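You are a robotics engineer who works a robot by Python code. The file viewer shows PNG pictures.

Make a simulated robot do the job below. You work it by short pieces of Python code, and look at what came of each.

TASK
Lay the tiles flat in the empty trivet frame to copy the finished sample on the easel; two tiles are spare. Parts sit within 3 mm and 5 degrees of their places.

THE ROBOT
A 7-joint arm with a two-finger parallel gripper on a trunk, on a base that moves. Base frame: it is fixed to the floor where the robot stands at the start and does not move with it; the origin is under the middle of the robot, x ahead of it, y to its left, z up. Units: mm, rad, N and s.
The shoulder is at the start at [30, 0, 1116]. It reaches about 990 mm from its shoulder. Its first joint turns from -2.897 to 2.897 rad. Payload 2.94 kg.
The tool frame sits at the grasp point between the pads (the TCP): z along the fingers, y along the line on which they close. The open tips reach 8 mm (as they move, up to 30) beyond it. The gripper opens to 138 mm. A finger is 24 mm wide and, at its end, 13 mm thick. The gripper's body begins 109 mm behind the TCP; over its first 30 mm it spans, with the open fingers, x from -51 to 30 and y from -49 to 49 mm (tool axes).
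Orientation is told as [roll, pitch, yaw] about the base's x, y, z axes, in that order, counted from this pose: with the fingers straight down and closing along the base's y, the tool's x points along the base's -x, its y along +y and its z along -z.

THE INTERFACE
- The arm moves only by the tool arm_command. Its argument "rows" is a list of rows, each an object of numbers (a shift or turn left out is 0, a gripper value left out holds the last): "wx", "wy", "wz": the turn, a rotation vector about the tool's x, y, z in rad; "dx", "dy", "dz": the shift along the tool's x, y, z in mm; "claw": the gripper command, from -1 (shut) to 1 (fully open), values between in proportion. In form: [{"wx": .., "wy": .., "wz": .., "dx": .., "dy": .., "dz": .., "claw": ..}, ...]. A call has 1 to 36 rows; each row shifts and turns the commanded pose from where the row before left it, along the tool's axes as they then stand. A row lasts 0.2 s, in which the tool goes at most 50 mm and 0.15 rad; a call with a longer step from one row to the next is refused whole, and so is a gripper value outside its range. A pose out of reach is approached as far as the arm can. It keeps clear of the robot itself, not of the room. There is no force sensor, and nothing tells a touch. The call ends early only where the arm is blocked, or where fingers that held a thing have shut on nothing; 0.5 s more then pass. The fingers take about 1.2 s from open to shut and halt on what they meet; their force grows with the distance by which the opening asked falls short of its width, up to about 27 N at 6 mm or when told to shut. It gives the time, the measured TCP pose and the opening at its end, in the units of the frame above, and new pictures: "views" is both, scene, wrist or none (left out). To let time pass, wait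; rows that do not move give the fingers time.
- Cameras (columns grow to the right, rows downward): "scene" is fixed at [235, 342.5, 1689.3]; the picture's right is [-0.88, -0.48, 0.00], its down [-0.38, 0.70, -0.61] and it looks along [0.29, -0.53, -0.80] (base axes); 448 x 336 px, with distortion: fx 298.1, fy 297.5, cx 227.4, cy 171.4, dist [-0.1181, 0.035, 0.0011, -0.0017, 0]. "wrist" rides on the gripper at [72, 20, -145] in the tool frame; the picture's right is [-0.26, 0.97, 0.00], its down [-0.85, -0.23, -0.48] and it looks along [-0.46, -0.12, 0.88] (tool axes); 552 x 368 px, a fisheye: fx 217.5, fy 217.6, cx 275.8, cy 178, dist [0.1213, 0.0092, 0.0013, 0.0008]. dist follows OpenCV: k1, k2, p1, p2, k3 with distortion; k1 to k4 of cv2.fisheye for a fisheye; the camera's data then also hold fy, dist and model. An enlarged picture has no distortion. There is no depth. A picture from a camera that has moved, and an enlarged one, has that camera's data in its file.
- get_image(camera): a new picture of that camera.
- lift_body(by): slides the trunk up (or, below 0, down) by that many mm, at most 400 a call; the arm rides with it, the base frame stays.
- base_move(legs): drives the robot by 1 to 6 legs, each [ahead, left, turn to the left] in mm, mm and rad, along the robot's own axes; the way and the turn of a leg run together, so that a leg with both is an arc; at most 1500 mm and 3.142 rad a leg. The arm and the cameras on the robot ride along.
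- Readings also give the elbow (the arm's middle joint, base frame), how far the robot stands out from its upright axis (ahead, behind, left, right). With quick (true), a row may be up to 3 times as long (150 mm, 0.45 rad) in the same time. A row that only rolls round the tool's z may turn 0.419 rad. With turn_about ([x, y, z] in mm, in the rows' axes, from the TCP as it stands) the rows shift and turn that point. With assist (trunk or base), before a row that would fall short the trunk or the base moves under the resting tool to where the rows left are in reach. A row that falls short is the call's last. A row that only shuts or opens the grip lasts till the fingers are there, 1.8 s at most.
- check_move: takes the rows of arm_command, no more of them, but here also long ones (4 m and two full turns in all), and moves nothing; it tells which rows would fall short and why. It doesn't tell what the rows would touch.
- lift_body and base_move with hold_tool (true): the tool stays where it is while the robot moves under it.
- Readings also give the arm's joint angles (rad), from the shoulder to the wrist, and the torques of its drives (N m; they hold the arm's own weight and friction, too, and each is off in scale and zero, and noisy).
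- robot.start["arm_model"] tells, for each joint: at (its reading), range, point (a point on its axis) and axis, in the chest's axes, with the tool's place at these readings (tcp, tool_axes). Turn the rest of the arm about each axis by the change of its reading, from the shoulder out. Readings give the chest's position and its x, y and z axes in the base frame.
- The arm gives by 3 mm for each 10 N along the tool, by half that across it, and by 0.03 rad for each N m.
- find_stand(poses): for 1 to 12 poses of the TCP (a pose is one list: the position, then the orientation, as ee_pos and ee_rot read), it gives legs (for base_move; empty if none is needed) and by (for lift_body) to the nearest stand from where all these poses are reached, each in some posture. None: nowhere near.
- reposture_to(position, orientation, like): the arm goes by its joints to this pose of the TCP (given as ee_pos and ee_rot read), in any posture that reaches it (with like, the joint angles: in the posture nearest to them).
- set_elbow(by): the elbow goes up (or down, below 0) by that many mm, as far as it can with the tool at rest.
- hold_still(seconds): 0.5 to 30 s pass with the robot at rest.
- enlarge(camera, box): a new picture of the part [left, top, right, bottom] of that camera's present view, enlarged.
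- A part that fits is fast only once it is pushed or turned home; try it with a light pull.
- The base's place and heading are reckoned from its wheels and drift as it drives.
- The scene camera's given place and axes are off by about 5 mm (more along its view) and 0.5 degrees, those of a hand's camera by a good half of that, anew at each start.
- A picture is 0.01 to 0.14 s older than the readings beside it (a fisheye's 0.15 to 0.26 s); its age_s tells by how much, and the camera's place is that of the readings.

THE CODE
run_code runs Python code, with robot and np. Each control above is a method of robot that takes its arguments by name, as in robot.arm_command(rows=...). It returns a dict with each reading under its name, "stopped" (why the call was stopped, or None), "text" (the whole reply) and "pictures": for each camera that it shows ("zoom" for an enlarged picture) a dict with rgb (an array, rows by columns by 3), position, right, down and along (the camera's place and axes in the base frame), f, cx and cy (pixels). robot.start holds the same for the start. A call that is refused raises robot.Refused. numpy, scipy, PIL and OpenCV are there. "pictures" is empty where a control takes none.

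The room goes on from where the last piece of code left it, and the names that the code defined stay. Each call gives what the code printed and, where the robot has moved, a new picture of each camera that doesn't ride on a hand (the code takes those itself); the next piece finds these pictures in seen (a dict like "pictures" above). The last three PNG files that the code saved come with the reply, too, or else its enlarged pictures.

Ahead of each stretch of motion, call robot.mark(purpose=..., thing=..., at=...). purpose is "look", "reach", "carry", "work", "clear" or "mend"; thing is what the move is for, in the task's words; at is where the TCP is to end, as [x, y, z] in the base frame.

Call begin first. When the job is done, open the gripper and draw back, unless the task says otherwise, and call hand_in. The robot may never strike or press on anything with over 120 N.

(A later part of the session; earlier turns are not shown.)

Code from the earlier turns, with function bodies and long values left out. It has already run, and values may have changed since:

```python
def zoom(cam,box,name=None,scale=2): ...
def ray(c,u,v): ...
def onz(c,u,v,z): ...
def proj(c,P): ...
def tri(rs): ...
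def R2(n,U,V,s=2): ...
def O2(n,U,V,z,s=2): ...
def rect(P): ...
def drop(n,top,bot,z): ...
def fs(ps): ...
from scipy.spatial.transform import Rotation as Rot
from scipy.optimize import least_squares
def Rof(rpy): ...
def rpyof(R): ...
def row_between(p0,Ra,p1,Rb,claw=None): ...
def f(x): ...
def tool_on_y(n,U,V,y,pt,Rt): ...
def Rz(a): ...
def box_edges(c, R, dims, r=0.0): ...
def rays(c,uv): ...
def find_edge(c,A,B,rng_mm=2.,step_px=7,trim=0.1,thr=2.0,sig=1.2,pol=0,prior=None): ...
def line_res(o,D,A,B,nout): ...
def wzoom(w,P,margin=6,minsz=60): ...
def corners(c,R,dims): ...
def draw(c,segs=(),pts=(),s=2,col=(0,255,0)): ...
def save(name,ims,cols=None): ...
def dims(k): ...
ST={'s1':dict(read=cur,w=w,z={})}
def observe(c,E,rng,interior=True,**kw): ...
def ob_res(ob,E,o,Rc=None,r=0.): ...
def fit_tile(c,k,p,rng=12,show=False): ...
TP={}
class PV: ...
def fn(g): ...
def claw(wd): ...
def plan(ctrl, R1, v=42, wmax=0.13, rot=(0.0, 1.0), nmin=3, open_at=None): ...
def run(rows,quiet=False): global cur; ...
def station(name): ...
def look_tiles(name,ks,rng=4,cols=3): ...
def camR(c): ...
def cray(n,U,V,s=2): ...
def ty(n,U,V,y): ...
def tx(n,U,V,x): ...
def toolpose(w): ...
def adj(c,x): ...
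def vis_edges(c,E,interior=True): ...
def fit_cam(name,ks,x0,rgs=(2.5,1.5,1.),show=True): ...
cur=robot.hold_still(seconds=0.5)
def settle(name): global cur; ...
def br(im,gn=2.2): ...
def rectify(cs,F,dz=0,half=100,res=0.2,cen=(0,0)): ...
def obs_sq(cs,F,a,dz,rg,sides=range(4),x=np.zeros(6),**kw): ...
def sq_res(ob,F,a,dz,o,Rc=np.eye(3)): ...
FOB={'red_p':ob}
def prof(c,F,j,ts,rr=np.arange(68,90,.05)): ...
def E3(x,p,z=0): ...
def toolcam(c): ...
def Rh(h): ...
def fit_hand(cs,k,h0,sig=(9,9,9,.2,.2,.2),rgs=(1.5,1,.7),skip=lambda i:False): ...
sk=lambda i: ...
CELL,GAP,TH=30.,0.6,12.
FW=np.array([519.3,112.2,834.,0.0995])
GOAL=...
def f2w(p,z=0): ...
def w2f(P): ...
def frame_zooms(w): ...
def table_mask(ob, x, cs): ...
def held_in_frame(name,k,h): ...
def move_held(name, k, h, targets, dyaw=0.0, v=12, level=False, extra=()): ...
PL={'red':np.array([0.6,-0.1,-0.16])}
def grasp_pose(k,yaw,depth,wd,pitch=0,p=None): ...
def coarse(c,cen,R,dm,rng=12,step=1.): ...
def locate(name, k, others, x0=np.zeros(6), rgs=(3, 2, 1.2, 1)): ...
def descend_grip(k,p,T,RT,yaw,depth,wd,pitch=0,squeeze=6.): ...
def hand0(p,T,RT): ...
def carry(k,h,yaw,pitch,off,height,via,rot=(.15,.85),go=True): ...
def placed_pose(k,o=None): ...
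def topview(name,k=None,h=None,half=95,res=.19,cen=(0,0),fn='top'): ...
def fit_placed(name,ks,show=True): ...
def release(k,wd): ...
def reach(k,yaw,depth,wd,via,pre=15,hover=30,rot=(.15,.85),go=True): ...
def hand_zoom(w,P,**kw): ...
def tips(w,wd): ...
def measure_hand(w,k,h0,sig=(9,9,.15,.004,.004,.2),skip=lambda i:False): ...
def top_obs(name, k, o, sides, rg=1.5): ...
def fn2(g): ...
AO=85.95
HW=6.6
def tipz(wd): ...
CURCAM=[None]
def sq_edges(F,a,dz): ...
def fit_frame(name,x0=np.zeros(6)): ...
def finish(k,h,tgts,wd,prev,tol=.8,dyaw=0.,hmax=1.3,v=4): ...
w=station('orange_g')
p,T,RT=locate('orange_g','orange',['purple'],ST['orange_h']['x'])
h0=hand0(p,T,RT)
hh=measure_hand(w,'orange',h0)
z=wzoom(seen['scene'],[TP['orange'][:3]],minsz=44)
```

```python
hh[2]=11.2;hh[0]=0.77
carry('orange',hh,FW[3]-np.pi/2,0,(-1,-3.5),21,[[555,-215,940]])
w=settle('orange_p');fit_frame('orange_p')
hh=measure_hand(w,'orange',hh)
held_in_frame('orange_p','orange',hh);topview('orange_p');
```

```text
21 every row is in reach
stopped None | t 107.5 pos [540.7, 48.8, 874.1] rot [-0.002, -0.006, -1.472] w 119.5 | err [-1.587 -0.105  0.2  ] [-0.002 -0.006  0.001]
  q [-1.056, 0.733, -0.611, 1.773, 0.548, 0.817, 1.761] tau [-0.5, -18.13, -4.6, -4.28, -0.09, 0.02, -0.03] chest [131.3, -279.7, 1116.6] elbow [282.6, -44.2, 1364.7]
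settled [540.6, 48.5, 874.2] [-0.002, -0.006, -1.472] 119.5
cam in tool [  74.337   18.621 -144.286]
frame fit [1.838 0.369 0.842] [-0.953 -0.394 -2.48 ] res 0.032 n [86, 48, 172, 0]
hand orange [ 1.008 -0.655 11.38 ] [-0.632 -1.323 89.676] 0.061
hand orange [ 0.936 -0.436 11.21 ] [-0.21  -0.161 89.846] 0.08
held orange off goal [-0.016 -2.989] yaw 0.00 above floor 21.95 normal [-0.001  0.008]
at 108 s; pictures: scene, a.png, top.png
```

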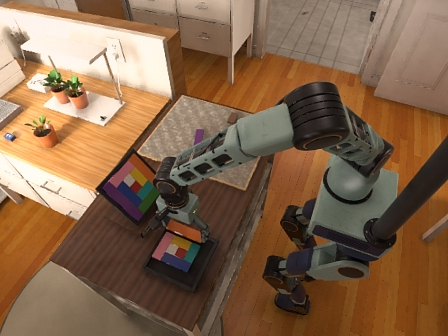

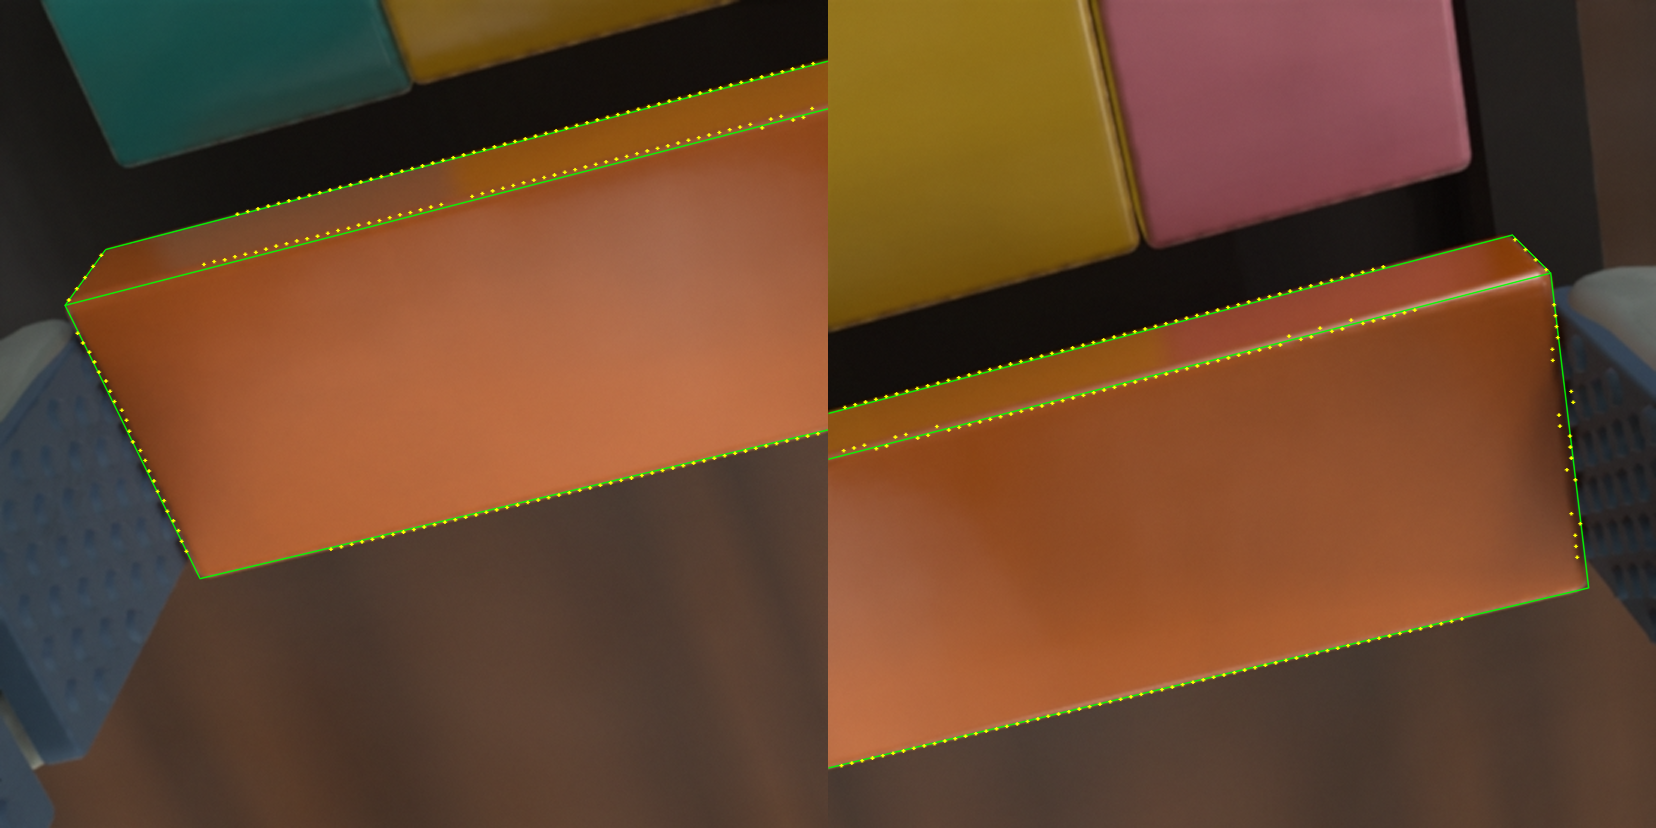

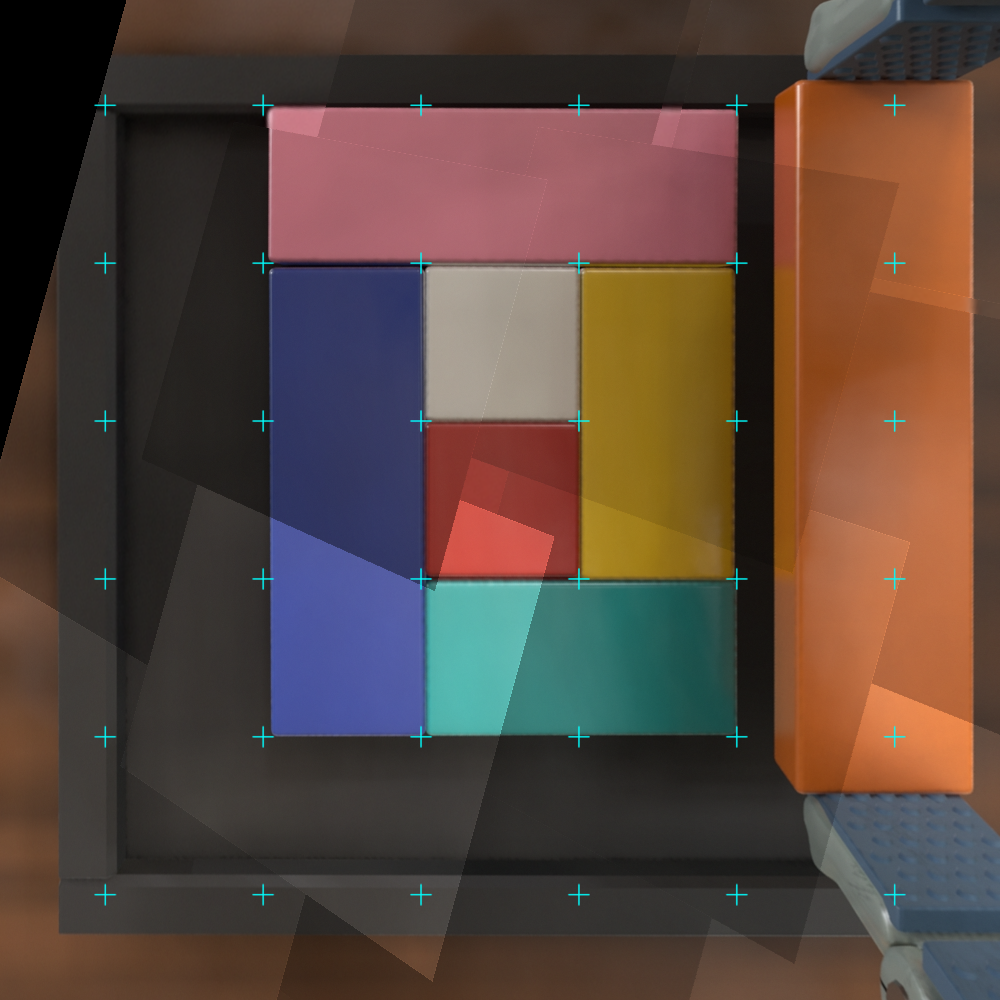

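```python
move_held('orange_p','orange',hh,[(-.3,-3,9),(-.5,-.6,8.3)],v=7)
w=settle('orange_q');fit_frame('orange_q',ST['orange_p']['x']);held_in_frame('orange_q','orange',hh);topview('orange_q');
```

```text
held orange off goal [-0.016 -2.989] yaw 0.00 above floor 21.95 normal [-0.001  0.008]
stopped None | t 108.8 pos [539.7, 52.3, 860.0] rot [0.006, -0.003, -1.471] w 119.5 | err [-1.868  1.066 -0.248] [ 0.006 -0.003  0.002]
  q [-1.051, 0.754, -0.593, 1.778, 0.565, 0.784, 1.754] tau [-0.61, -18.48, -4.22, -4.2, -0.09, -0.02, -0.01] chest [131.3, -279.7, 1116.6] elbow [285.7, -36.1, 1361.7]
settled [539.7, 52.4, 860.3] [0.006, -0.003, -1.471] 119.5
cam in tool [  73.325   20.013 -144.803]
frame fit [1.058 0.153 0.496] [-0.68  -0.098 -1.433] res 0.026 n [76, 48, 166, 3]
held orange off goal [-0.314 -0.259] yaw 0.07 above floor 8.34 normal [-0.006  0.006]
at 109 s; pictures: scene, top.png
```

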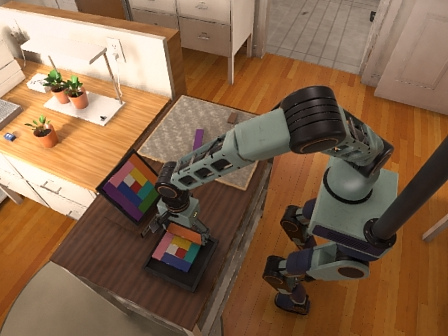

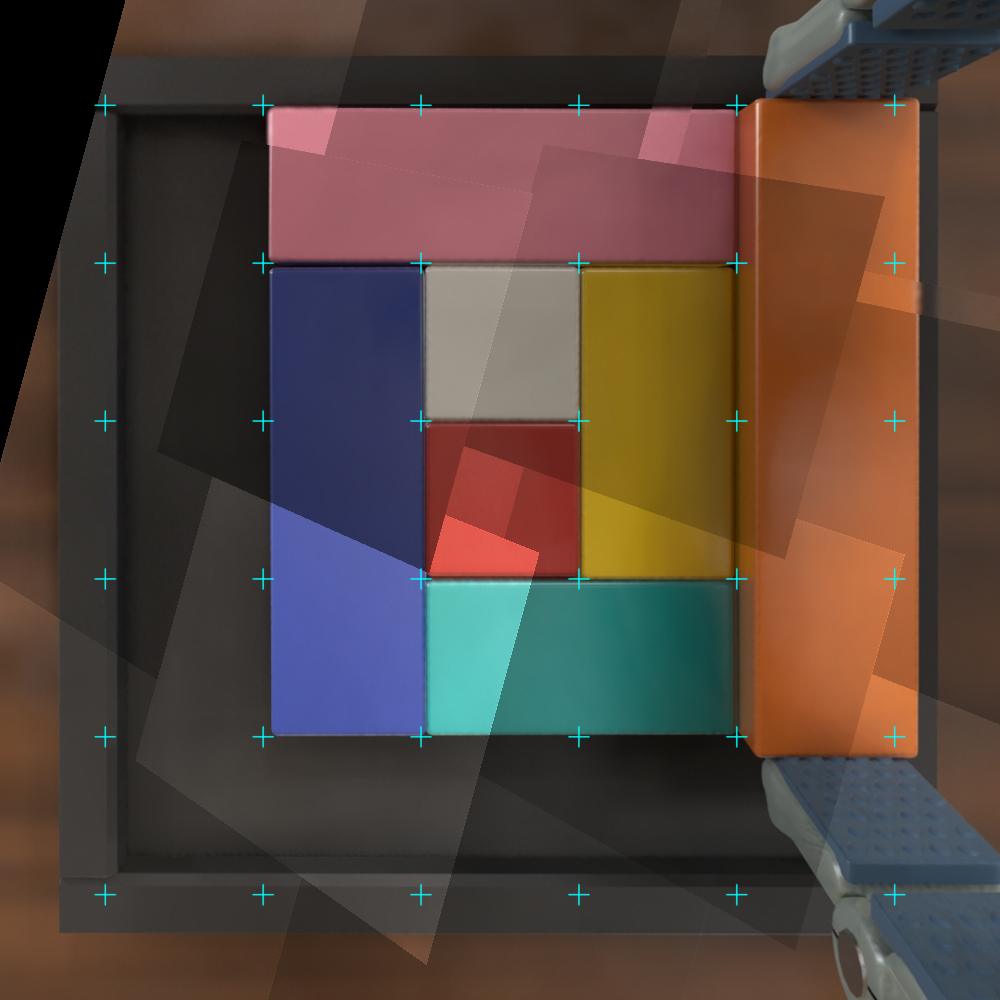

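```python
print(finish('orange',hh,[(-.35,0,7.5),(-.35,0,.8)],132.4,'orange_q',tol=1.3,dyaw=.07,hmax=1.5))
```

```text
held orange off goal [-0.314 -0.259] yaw 0.07 above floor 8.34 normal [-0.006  0.006]
stopped None | t 110.5 pos [538.8, 52.6, 853.2] rot [0.008, -0.001, -1.47] w 119.5 | err [-2.706  1.112  0.494] [ 0.008 -0.001  0.003]
  q [-1.047, 0.764, -0.583, 1.785, 0.574, 0.763, 1.747] tau [1.0, -16.64, -4.46, -3.61, -0.15, -0.1, 0.04] chest [131.1, -279.8, 1116.6] elbow [286.7, -36.0, 1355.4]
settled [539.0, 52.3, 853.1] [0.011, -0.002, -1.469] 119.5
cam in tool [  72.171   19.447 -144.539]
frame fit [0.861 1.801 0.568] [-0.997 -0.013 -1.592] res 0.042 n [71, 47, 163, 132]
hand orange [ 0.966 -0.624 11.578] [-0.455 -2.767 89.727] 0.02
hand orange [ 0.908 -0.467 11.203] [-0.248 -0.287 89.791] 0.168
held orange off goal [-1.439  0.326] yaw 0.32 above floor 0.87 normal [-0.012  0.006]
False
at 111 s; pictures: scene, a.png, top.png
```

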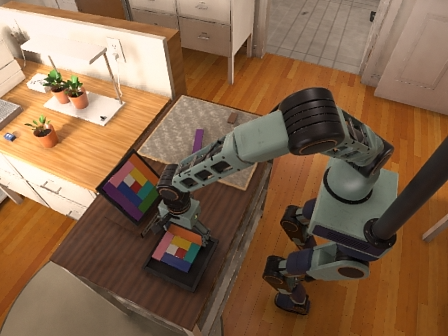

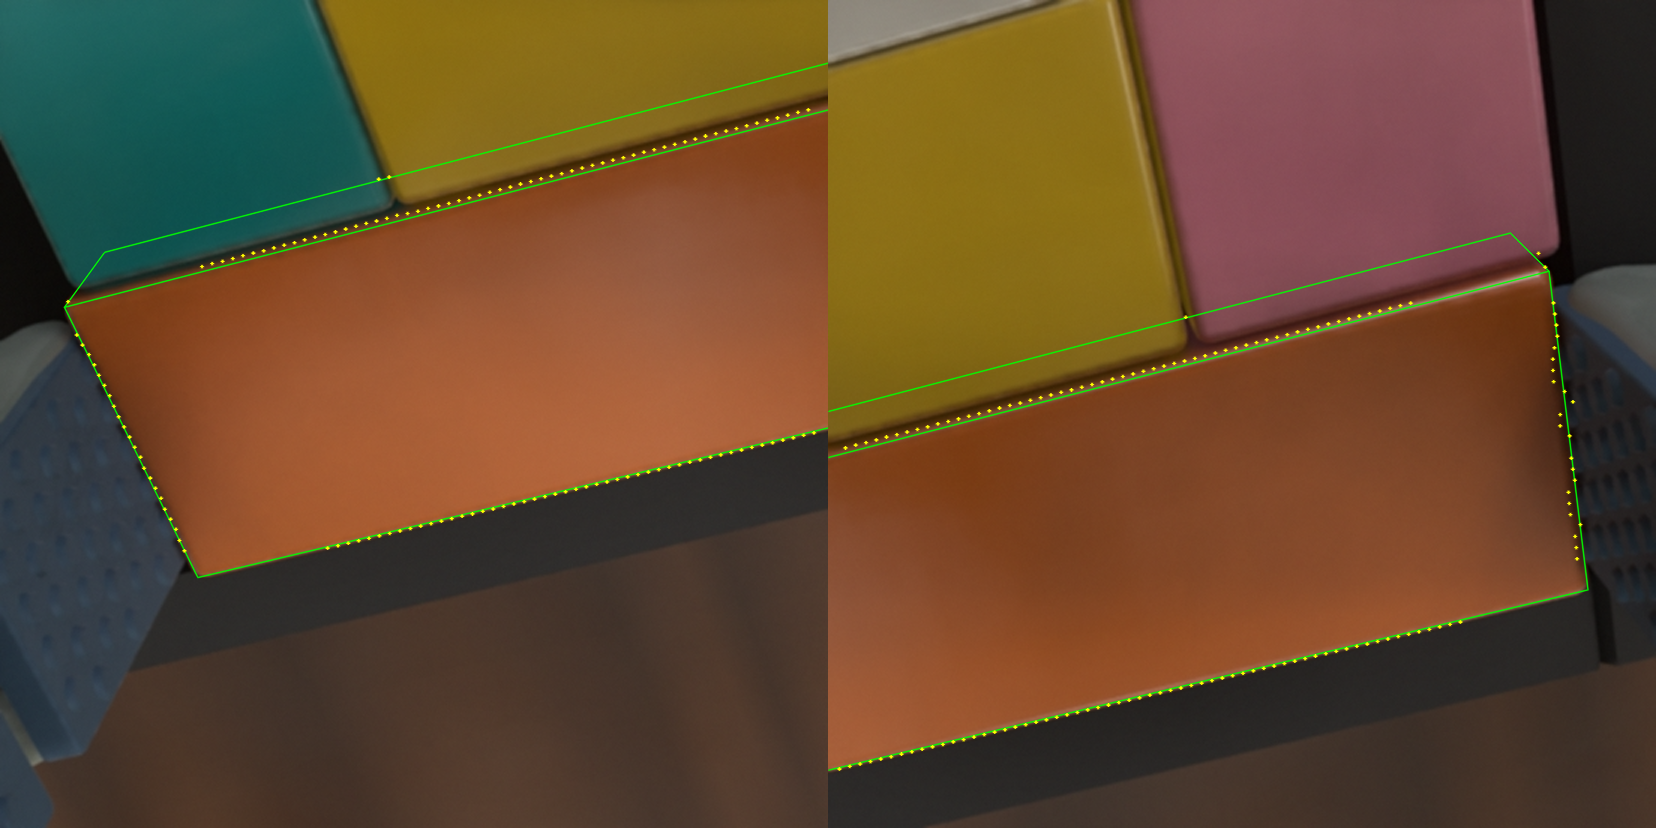

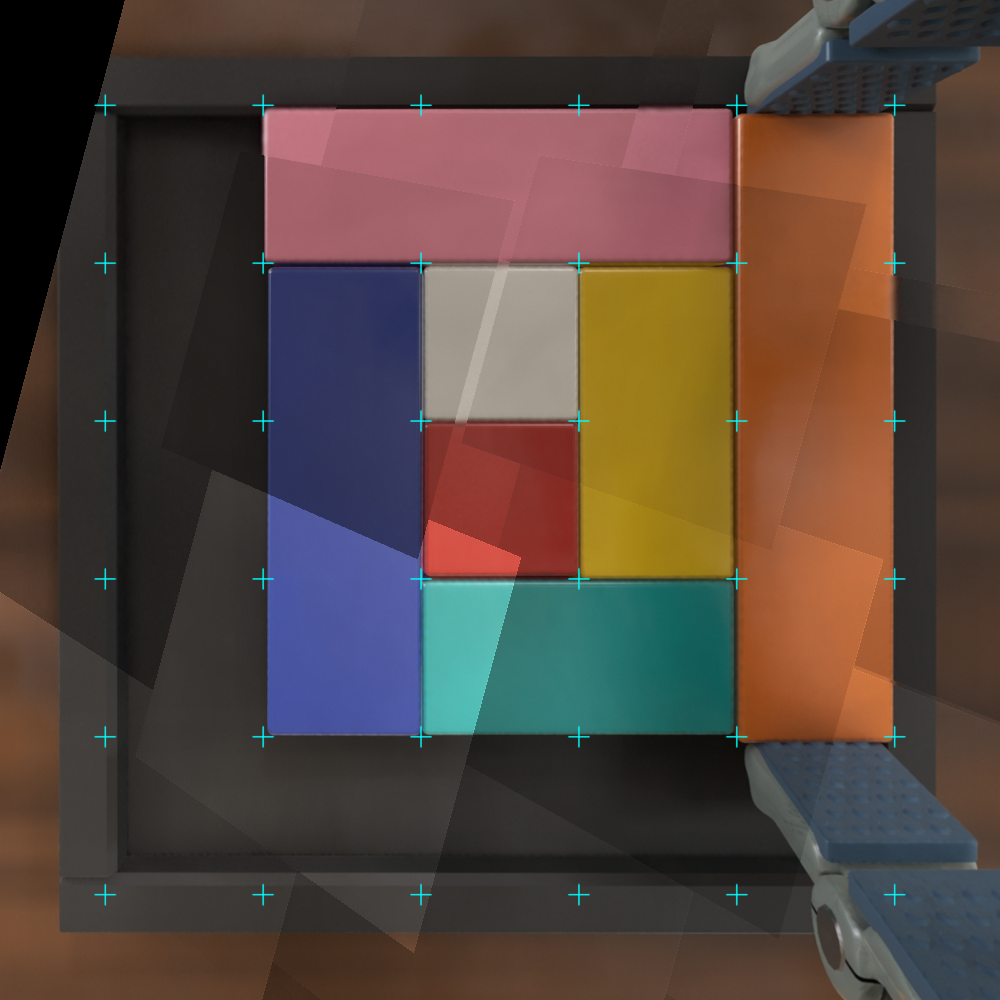

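```python
release('orange',132.4);w=station('orange_s');fit_frame('orange_s',ST['orange_r']['x']);topview('orange_s');
```

```text
stopped None | t 111.8 pos [538.0, 51.5, 851.2] rot [0.002, -0.006, -1.467] w 132.8 | err [-3.506  0.012 -1.506] [ 0.002 -0.006  0.006]
  q [-1.044, 0.768, -0.583, 1.78, 0.572, 0.77, 1.744] tau [-0.28, -17.32, -4.37, -4.33, -0.1, 0.14, 0.02] chest [131.3, -279.8, 1116.6] elbow [288.9, -36.4, 1355.8]
cam in tool [  72.536   21.41  -145.395]
frame fit [0.704 0.344 0.58 ] [-0.443 -0.622 -2.248] res 0.036 n [71, 48, 164, 141]
at 112 s; pictures: scene, top.png
```

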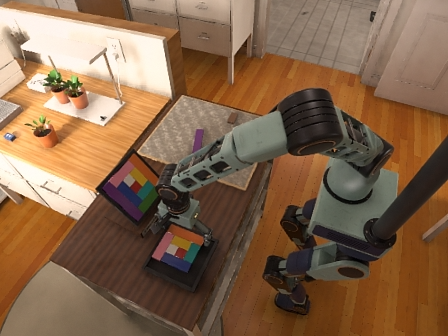

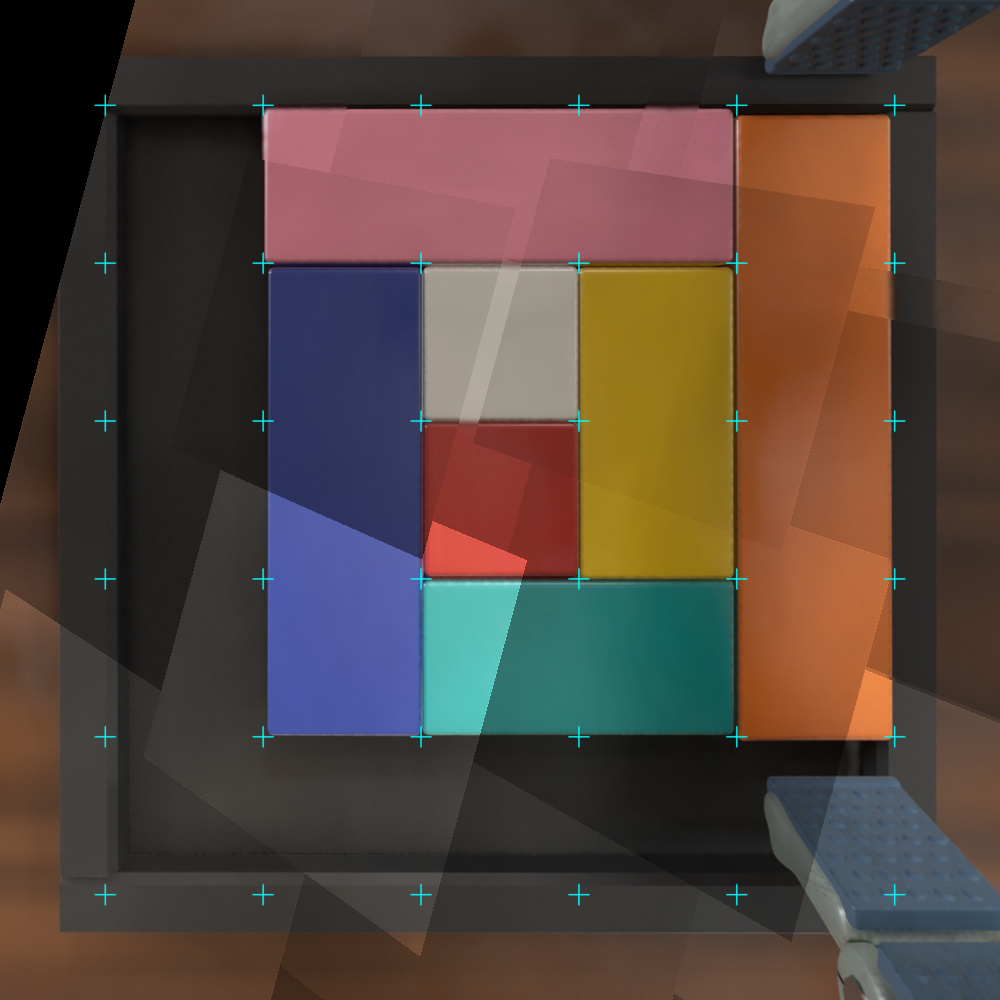

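```python
reach('green',TP['green'][3]-np.pi/2,4.7,119.4,[],pre=13,rot=(.15,.9))
w=settle('green_h');save('w',draw(w))
p,T,RT=locate('green_h','green',['grey','brown'],[0,0,0,.002,.0,0],rgs=(4,3,2,1.2,1))
```

```text
14 every row is in reach [[0.0, -0.3, 5.3], [0.2, -5.0, 20.6], [0.8, -23.1, 39.9]]
stopped None | t 115.1 pos [551.9, -341.3, 881.0] rot [-0.001, -0.005, -1.55] w 132.8 | err [-3.455  1.792  0.039] [-0.001 -0.005  0.005]
  q [-0.319, 0.525, -0.696, 2.147, 0.553, 0.653, 0.895] tau [-0.75, -13.44, -3.51, -3.34, -0.13, -0.03, 0.02] chest [131.8, -277.9, 1114.8] elbow [358.1, -209.9, 1412.9]
settled [551.9, -341.3, 881.2] [-0.001, -0.005, -1.55] 132.8
cam in tool [  72.38    19.68  -144.883]
green_h [ 0.884 -0.03   2.12 ] [ 1.785  2.026 -7.507] tile shift [-1.967  1.124 -0.008] 0.108
tool [ 551.186 -341.123  882.912] [-0.004 -0.    -1.557] tile [ 550.788 -341.169  839.161    0.008] in tool [-0.038 -0.209 43.752]
at 116 s; pictures: scene, w.png, o.png
```

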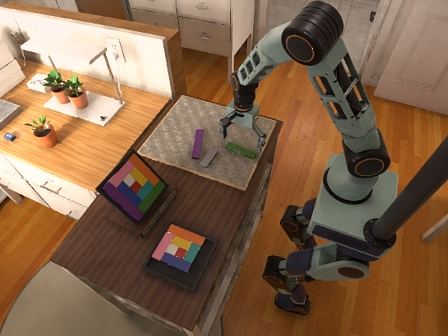

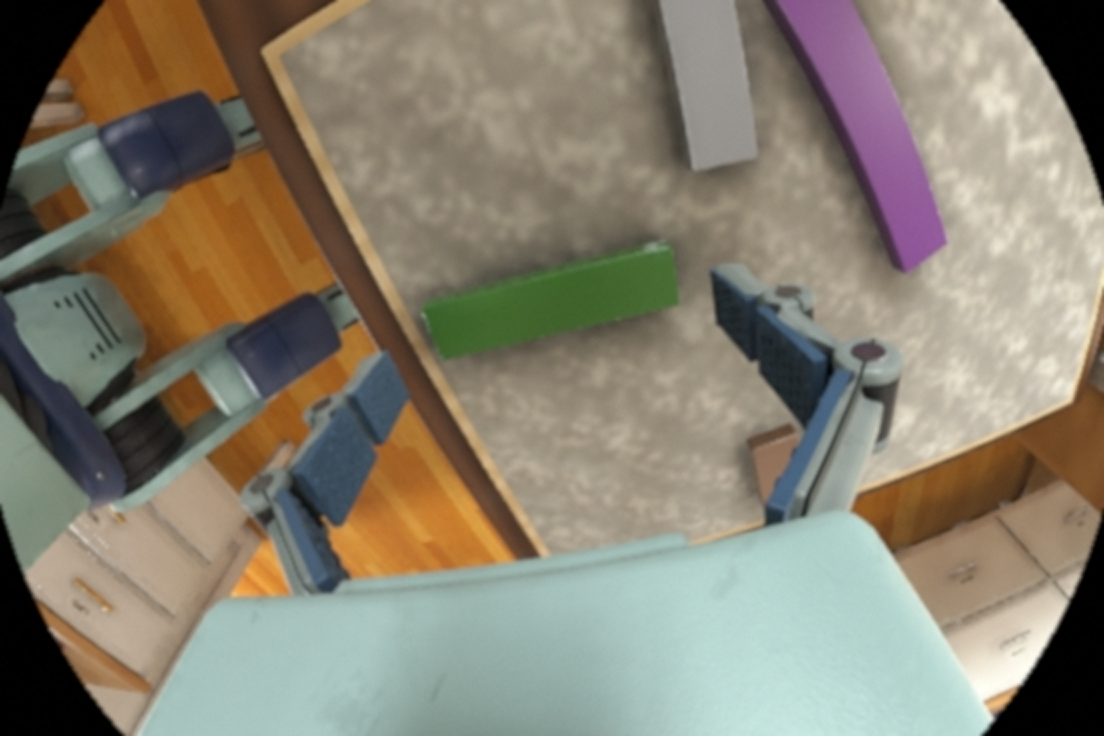

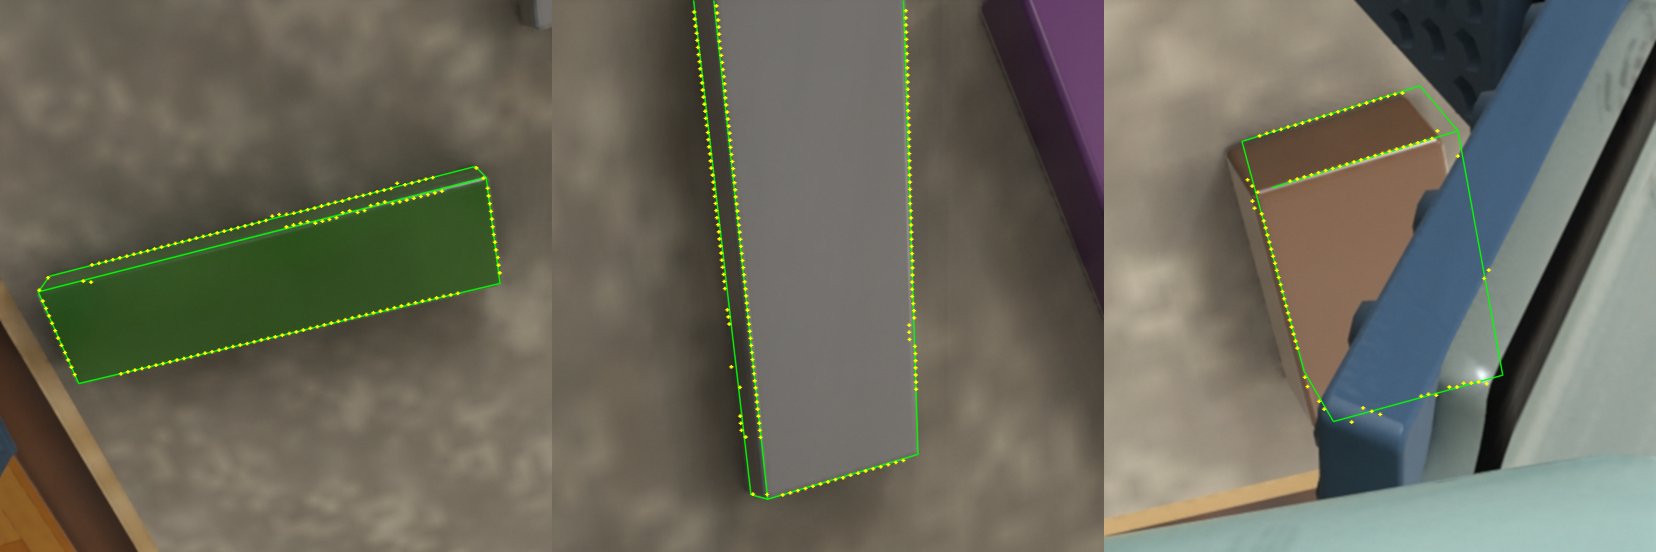

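```python
p,T,RT=locate('green_h','green',['grey','purple'],[0,0,1,.002,.0,0],rgs=(3,2,1.2,1))
descend_grip('green',p,T,RT,p[3]-np.pi/2,4.8,119.4)
w=station('green_g')
p,T,RT=locate('green_g','green',['grey','purple'],ST['green_h']['x'])
h0=hand0(p,T,RT);print(h0);hh=measure_hand(w,'green',h0)
assert 117<cur['width']<121 and 10<hh[2]<12.4
carry('green',hh,FW[3],0,(-3.5,0),21,[],rot=(.1,.9))
w=settle('green_p');fit_frame('green_p')
hh=measure_hand(w,'green',hh)
held_in_frame('green_p','green',hh);topview('green_p');
```

```text
green_h [ 1.462 -0.175  1.867] [-0.581  2.847 -0.443] tile shift [-1.045  0.399 -0.001] 0.094
tool [ 552.164 -341.749  882.848] [-0.005 -0.002 -1.55 ] tile [ 551.71  -341.893  839.161    0.015] in tool [-0.031 -0.23  43.689]
descent [ -0.054  -0.138 -32.587] -0.005788389671327554
stopped None | t 117.8 pos [553.2, -342.2, 848.3] rot [0.002, 0.0, -1.558] w 120.0 | err [-2.101  1.031 -0.074] [0.002 0.    0.002]
  q [-0.248, 0.593, -0.616, 2.152, 0.635, 0.578, 0.833] tau [-0.59, -13.62, -3.34, -3.3, -0.15, 0.2, 0.05] chest [131.9, -277.9, 1114.7] elbow [379.5, -215.4, 1396.4]
cam in tool [  73.451   20.232 -145.26 ]
green_g [ 1.273 -1.146  0.679] [-0.112  3.236 -1.4  ] tile shift [ 1.144  0.072 -0.   ] 0.123
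tool [ 553.971 -342.709  849.202] [ 0.     0.001 -1.56 ] tile [ 552.855 -341.821  839.161    0.015] in tool [ 0.889 -1.108 10.041]
[ 0.889 -1.108 10.041  0.    -0.001  1.566]
hand green [ 0.607 -0.624 10.384] [ 1.461 -0.016 90.36 ] 0.105
hand green [ 0.776 -1.127 10.04 ] [ 0.048 -0.043 89.754] 0.113
18 every row is in reach
stopped None | t 121.9 pos [460.0, 92.1, 871.6] rot [-0.003, -0.001, 0.097] w 120.0 | err [-0.27   0.738 -1.14 ] [-0.003 -0.001  0.002]
  q [-0.986, 0.604, -0.257, 1.878, 0.225, 0.689, 0.613] tau [-0.25, -17.77, -1.78, -4.3, -0.1, 0.02, 0.0] chest [131.9, -277.8, 1114.8] elbow [272.4, -76.6, 1390.4]
settled [460.0, 91.9, 871.4] [-0.003, -0.001, 0.095] 120.0
cam in tool [  73.658   20.962 -145.237]
frame fit [-1.793 -0.056 -0.368] [-1.326 -1.484  1.034] res 0.034 n [59, 43, 166, 126]
hand green [ 0.834 -0.89   9.164] [-0.367  1.691 89.747] 0.043
hand green [ 0.708 -0.642 10.008] [ 0.056 -0.031 89.873] 0.217
held green off goal [-3.542  0.544] yaw -0.13 above floor 20.20 normal [-0.002  0.005]
at 122 s; pictures: scene, o.png, a.png, top.png
```

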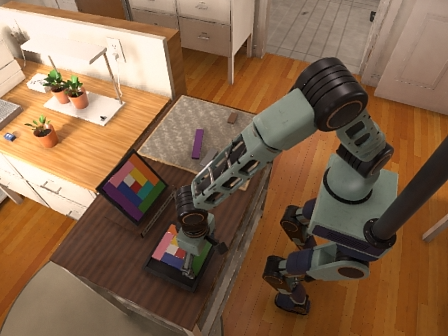

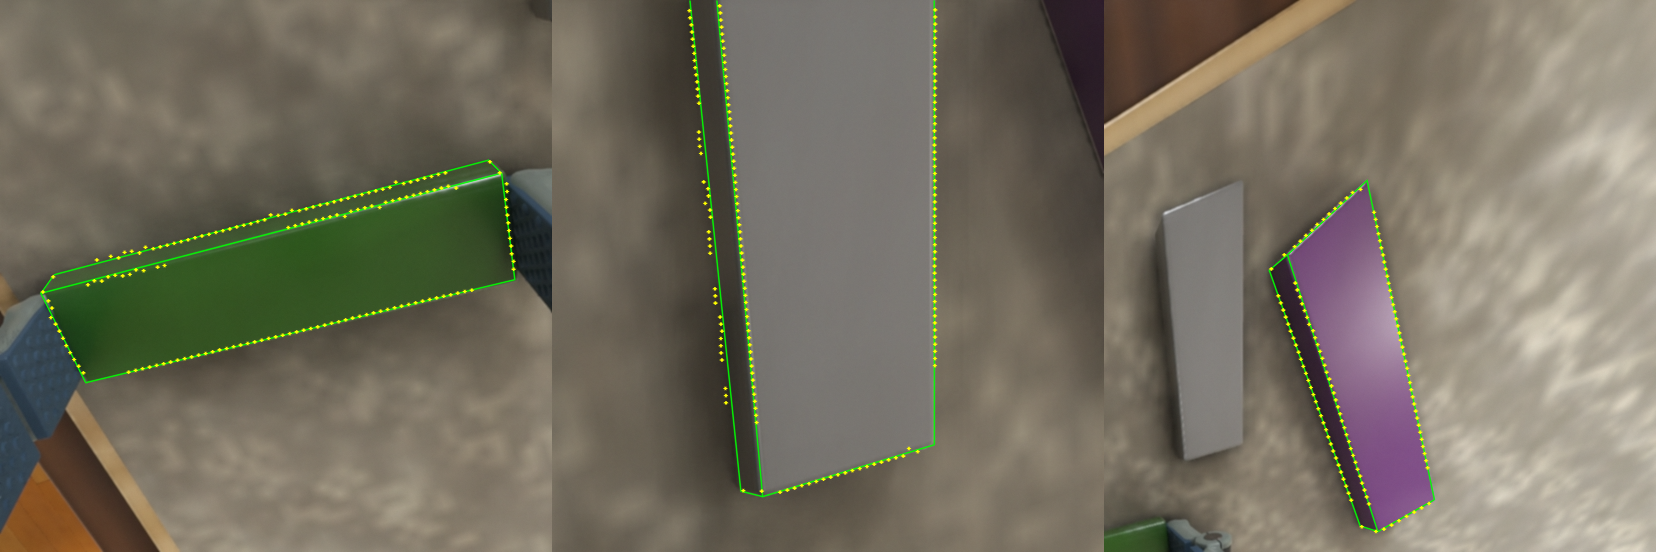

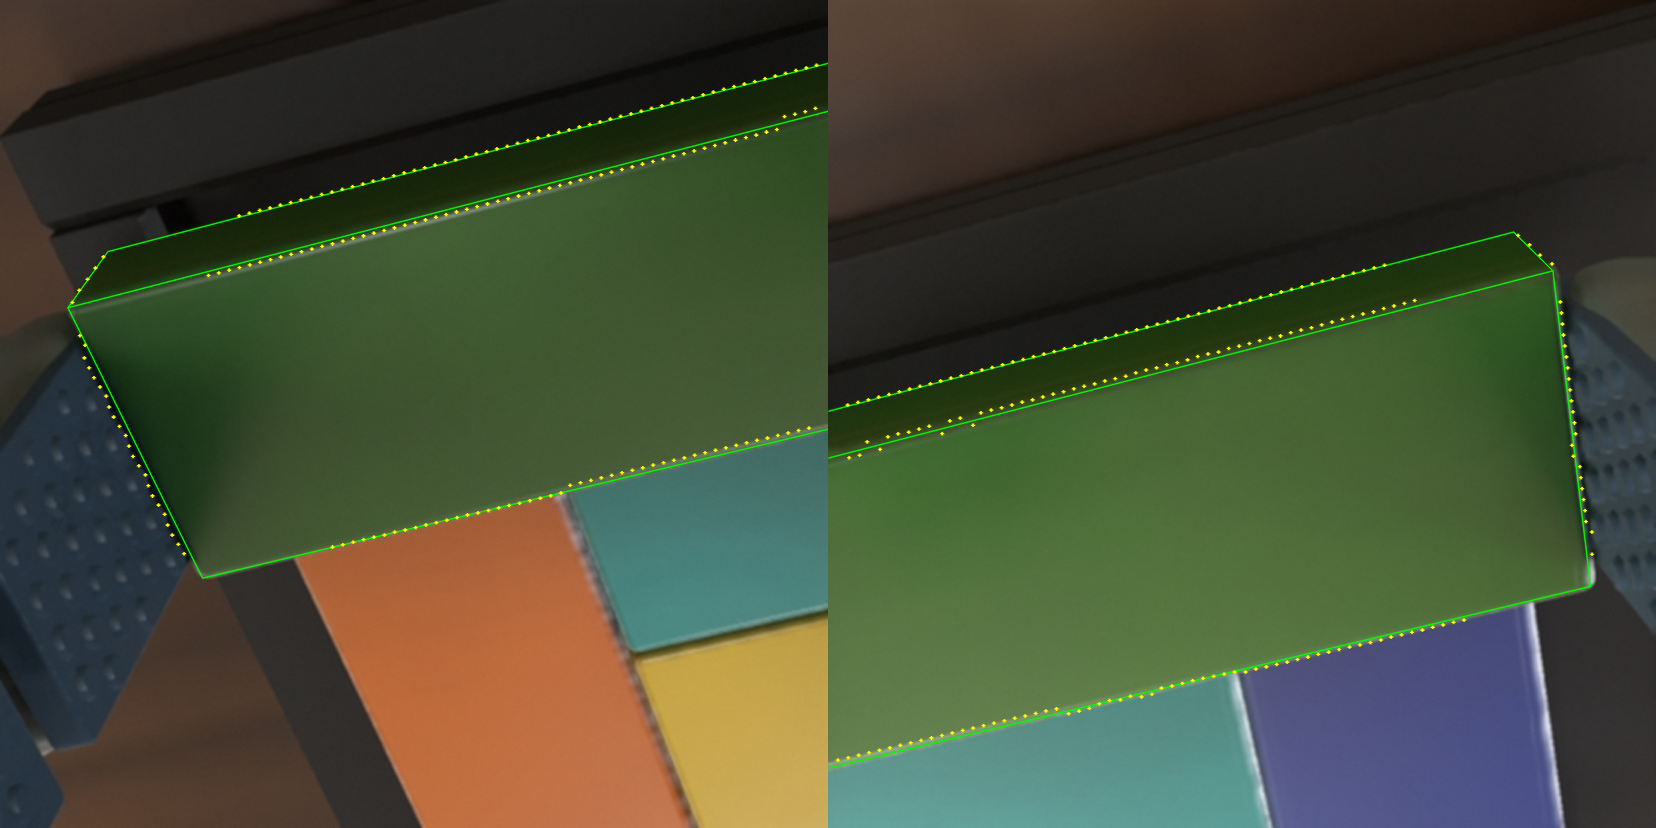

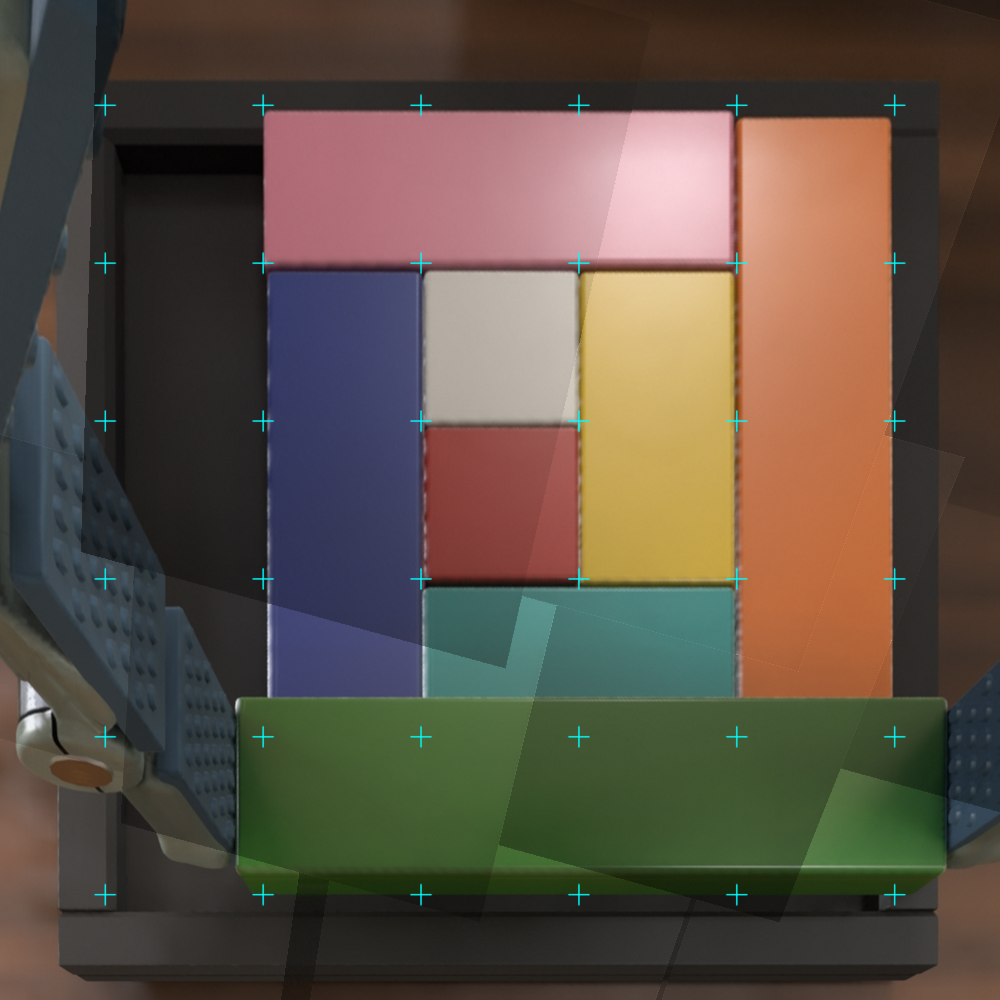

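```python
s=ST['green_p']
def profs(name,j,ts=np.arange(-15,15,.5)):
    s=ST[name]
    for c in s['fz']:
        ca=adj(c,s['x']);n=Rz(j*np.pi/2)[:2,0];t=np.array([-n[1],n[0]]);uv=proj(ca,[f2w(n*r+t*np.mean(ts)) for r in(68,94)])
        if ((uv>5)&(uv<546)).all(): prof(ca,FW,j,ts,np.arange(68,94,.05))
profs('green_p',2);profs('green_p',2,np.arange(50,72,.5))
x=fit_frame.__globals__['_ff']('green_p',s['x']+[1.6,0,0,0,.004,0],rgs=(.9,.6,.5))
profs('green_p',2);profs('green_p',2,np.arange(50,72,.5))
held_in_frame('green_p','green',hh);topview('green_p');
```

```text
side 2 cam r,h 135.9 180.4 60 [(68.2, -21), (68.85, -45), (69.85, 11), (70.25, -17), (73.15, -53), (76.55, -46), (77.55, 38), (86.45, 8), (86.9, -42), (88.8, -36), (89.15, 29), (90.05, -36), (90.65, 45), (92.5, 7)]
side 2 cam r,h 135.9 180.4 44 [(68.15, -161), (69.05, -54), (70.4, -11), (73.25, -42), (76.5, -28), (77.5, 83), (78.15, 10), (86.9, -89), (88.7, -31), (89.1, 25), (89.95, -12), (90.6, 56)]
frame fit [0.675 0.678 0.013] [-3.805  4.693 -1.205] res 0.025 n [58, 45, 31, 126]
side 2 cam r,h 133.4 180.8 60 [(68.15, -24), (68.5, 10), (68.9, -17), (71.8, -53), (75.2, -46), (76.2, 38), (85.1, 7), (85.55, -43), (87.4, -36), (87.75, 29), (88.65, -36), (89.25, 45), (91.1, 7)]
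side 2 cam r,h 133.4 180.8 44 [(68.15, -23), (69.15, -10), (71.95, -41), (75.25, -28), (76.25, 83), (76.9, 10), (85.6, -87), (87.45, -32), (87.85, 24), (88.65, -12), (89.3, 56)]
held green off goal [-2.054  0.58 ] yaw -0.25 above floor 20.17 normal [0.005 0.007]
at 122 s; pictures: top.png
```

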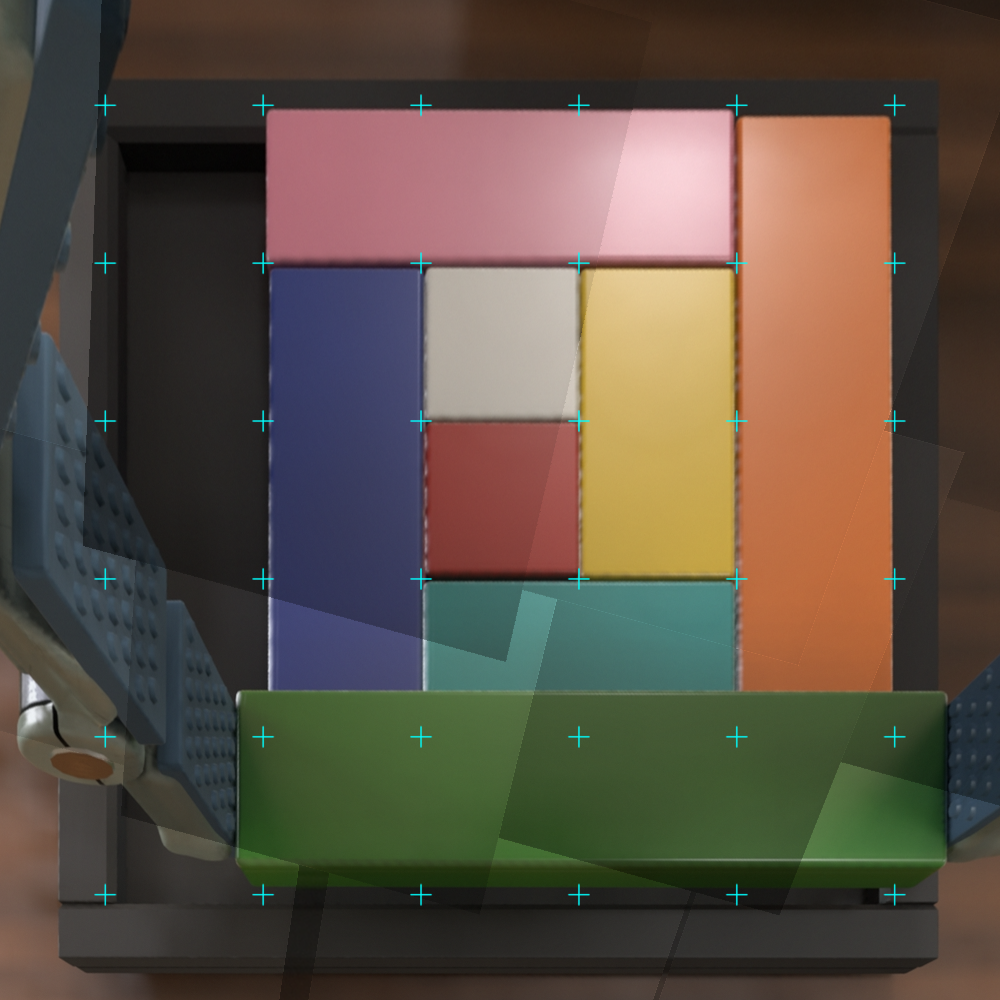

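```python
def fit_frame(name,x0=np.zeros(6),rgs=(4,2,.8,.6)):
    w=ST[name]['w'];cs=ST[name].get('fz') or frame_zooms(w);ST[name]['fz']=cs;x=np.array(x0,float);CURCAM[0]=None
    E=sq_edges(FW,AO,0);outs=[j for A,B,n,j in E if (w['position']-A)@n>8]
    for rg in rgs:
        ob=table_mask(obs_sq(cs,FW,AO,0,rg,x=x,sides=[j for j in range(4) if j not in outs]),x,cs)
        for j in outs:
            A,B,n,_=E[j]
            for c in cs:
                ca=adj(c,x);a,b,o=proj(ca,[A,B,A+n]);t=b-a;pol=-np.sign((o-a)@[-t[1],t[0]])
                uv=find_edge(ca,A,B,min(rg,1.3),trim=.02,pol=pol,thr=1.2)
                if len(uv)>3: ob.append(dict(j=j,uv=uv,D=rays(c,uv),c=c))
        f=lambda x:sq_res(ob,FW,AO,0,w['position']+x[:3],Rot.from_rotvec(x[3:]).as_matrix())
        for it in range(4):
            W=1/np.sqrt(1+(f(x)/(.12 if it>1 else rg/2))**2)/0.6
            s=least_squares(lambda x:np.r_[f(x)*W,x/[4,4,3,.004,.004,.006]],x,x_scale=[1,1,1,.005,.005,.005]);x=s.x
    print('frame fit',x[:3],x[3:]*1000,'res',np.median(np.abs(f(x))).round(3),'n',[sum(len(b['uv']) for b in ob if b['j']==j) for j in range(4)])
    ST[name]['x']=x;FOB[name]=ob;return x
fit_frame('green_p',x);profs('green_p',2);hh[1]=-.5
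P,_,_=held_in_frame('green_p','green',hh)
assert -2.9<P[0]+60<-1.9
move_held('green_p','green',hh,[(-3.2,.5,9),(-.8,.5,8.3)],v=7,dyaw=-.1)
w=settle('green_q');fit_frame('green_q',ST['green_p']['x']);profs('green_q',2);held_in_frame('green_q','green',hh);topview('green_q');
```

```text
frame fit [-0.01   0.451 -0.084] [-3.314  3.014 -0.135] res 0.018 n [57, 44, 172, 127]
side 2 cam r,h 134.1 180.7 60 [(68.25, -40), (68.85, 11), (69.25, -17), (72.2, -53), (75.55, -46), (76.6, 38), (85.45, 8), (85.95, -43), (87.8, -36), (88.15, 29), (89.05, -36), (89.65, 45), (91.5, 7)]
held green off goal [-2.466  0.691] yaw -0.19 above floor 20.18 normal [0.003 0.007]
held green off goal [-2.466  0.691] yaw -0.19 above floor 20.18 normal [0.003 0.007]
stopped None | t 123.4 pos [460.9, 90.1, 859.8] rot [-0.003, -0.001, 0.095] w 120.0 | err [-1.046 -1.239 -1.056] [-0.003 -0.001 -0.002]
  q [-0.976, 0.628, -0.248, 1.878, 0.234, 0.665, 0.602] tau [-0.32, -17.59, -1.79, -4.67, -0.09, 0.19, -0.04] chest [132.0, -277.8, 1114.8] elbow [279.1, -69.0, 1389.9]
settled [460.9, 90.2, 859.9] [-0.003, -0.001, 0.095] 120.0
cam in tool [  72.259   21.932 -145.739]
frame fit [-0.327  0.609 -0.849] [-1.821  1.568 -0.061] res 0.021 n [52, 31, 169, 130]
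side 2 cam r,h 132.3 169.0 60 [(69.25, 16), (69.65, -37), (70.65, -56), (70.8, -56), (71.45, 12), (71.8, -18), (74.6, -128), (75.55, 14), (76.5, 70), (85.5, 15), (85.9, -42), (87.8, -35), (88.15, 27), (89.1, -39), (89.7, 45)]
held green off goal [-0.777 -0.082] yaw -0.21 above floor 8.37 normal [0.004 0.008]
at 124 s; pictures: scene, top.png
```

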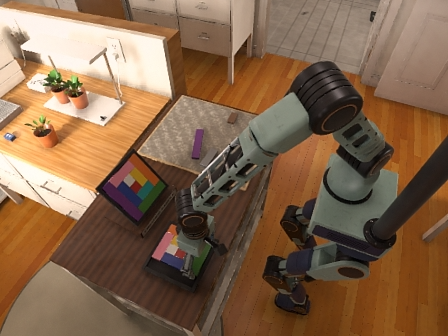

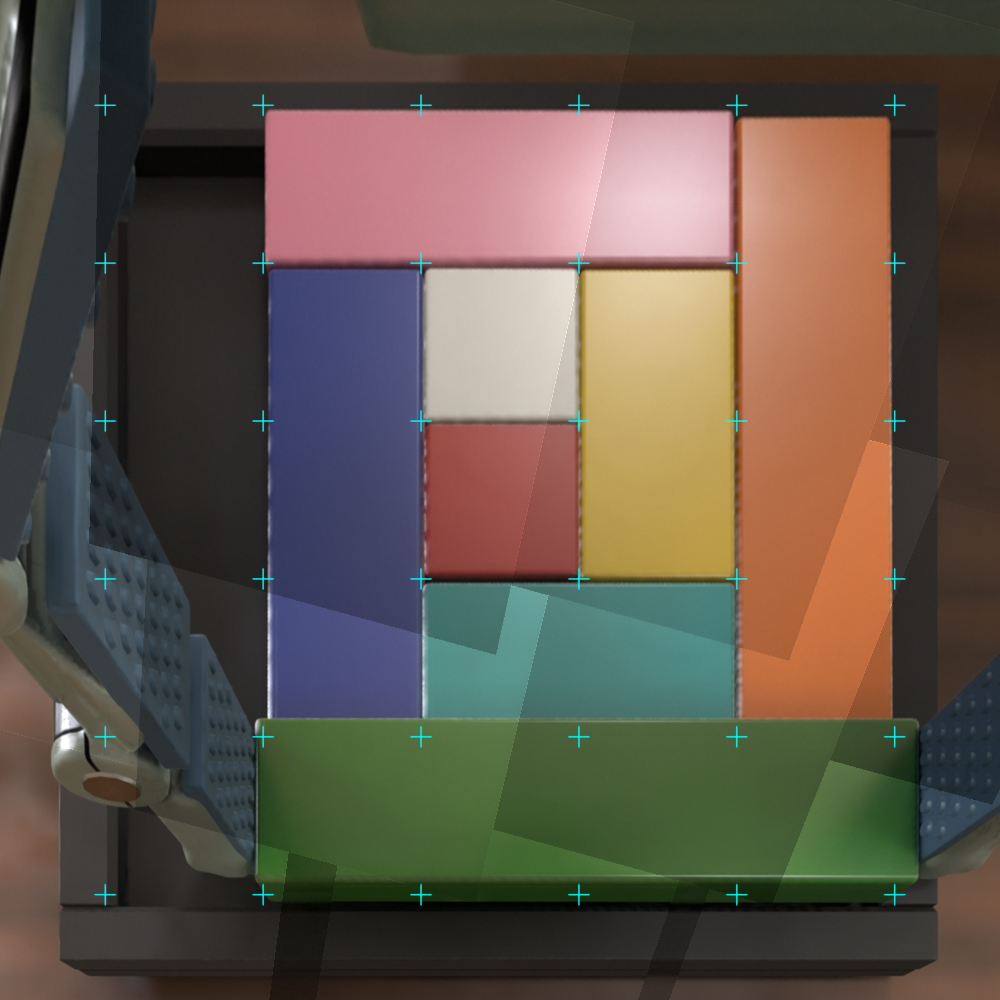

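```python
print(finish('green',hh,[(.5,.4,8.2),(.5,.4,7),(.5,.4,1.3)],132.4,'green_q',tol=1.3,dyaw=-.1,hmax=2.0,v=3.5))
```

```text
held green off goal [-0.777 -0.082] yaw -0.21 above floor 8.37 normal [0.004 0.008]
stopped None | t 125.0 pos [461.2, 92.2, 853.9] rot [-0.003, -0.001, 0.095] w 120.0 | err [-1.968  0.254  0.119] [-0.003 -0.001 -0.004]
  q [-0.972, 0.644, -0.244, 1.873, 0.236, 0.654, 0.602] tau [-0.76, -16.62, -1.72, -3.41, -0.06, 0.32, 0.07] chest [131.9, -277.8, 1114.8] elbow [281.7, -64.4, 1382.9]
settled [460.8, 92.0, 853.8] [-0.005, -0.001, 0.097] 120.0
cam in tool [  70.992   21.976 -144.083]
frame fit [-0.962 -0.007  0.699] [-3.355  2.344 -0.049] res 0.023 n [18, 31, 167, 129]
hand green [ 2.093 -1.729  7.824] [-2.609  0.332 88.956] 0.029
hand green [ 1.357 -0.681  9.953] [ 0.102  0.005 89.867] 0.068
held green off goal [-0.593  0.995] yaw -0.11 above floor 2.31 normal [0.003 0.01 ]
False
at 126 s; pictures: scene, a.png, top.png
```

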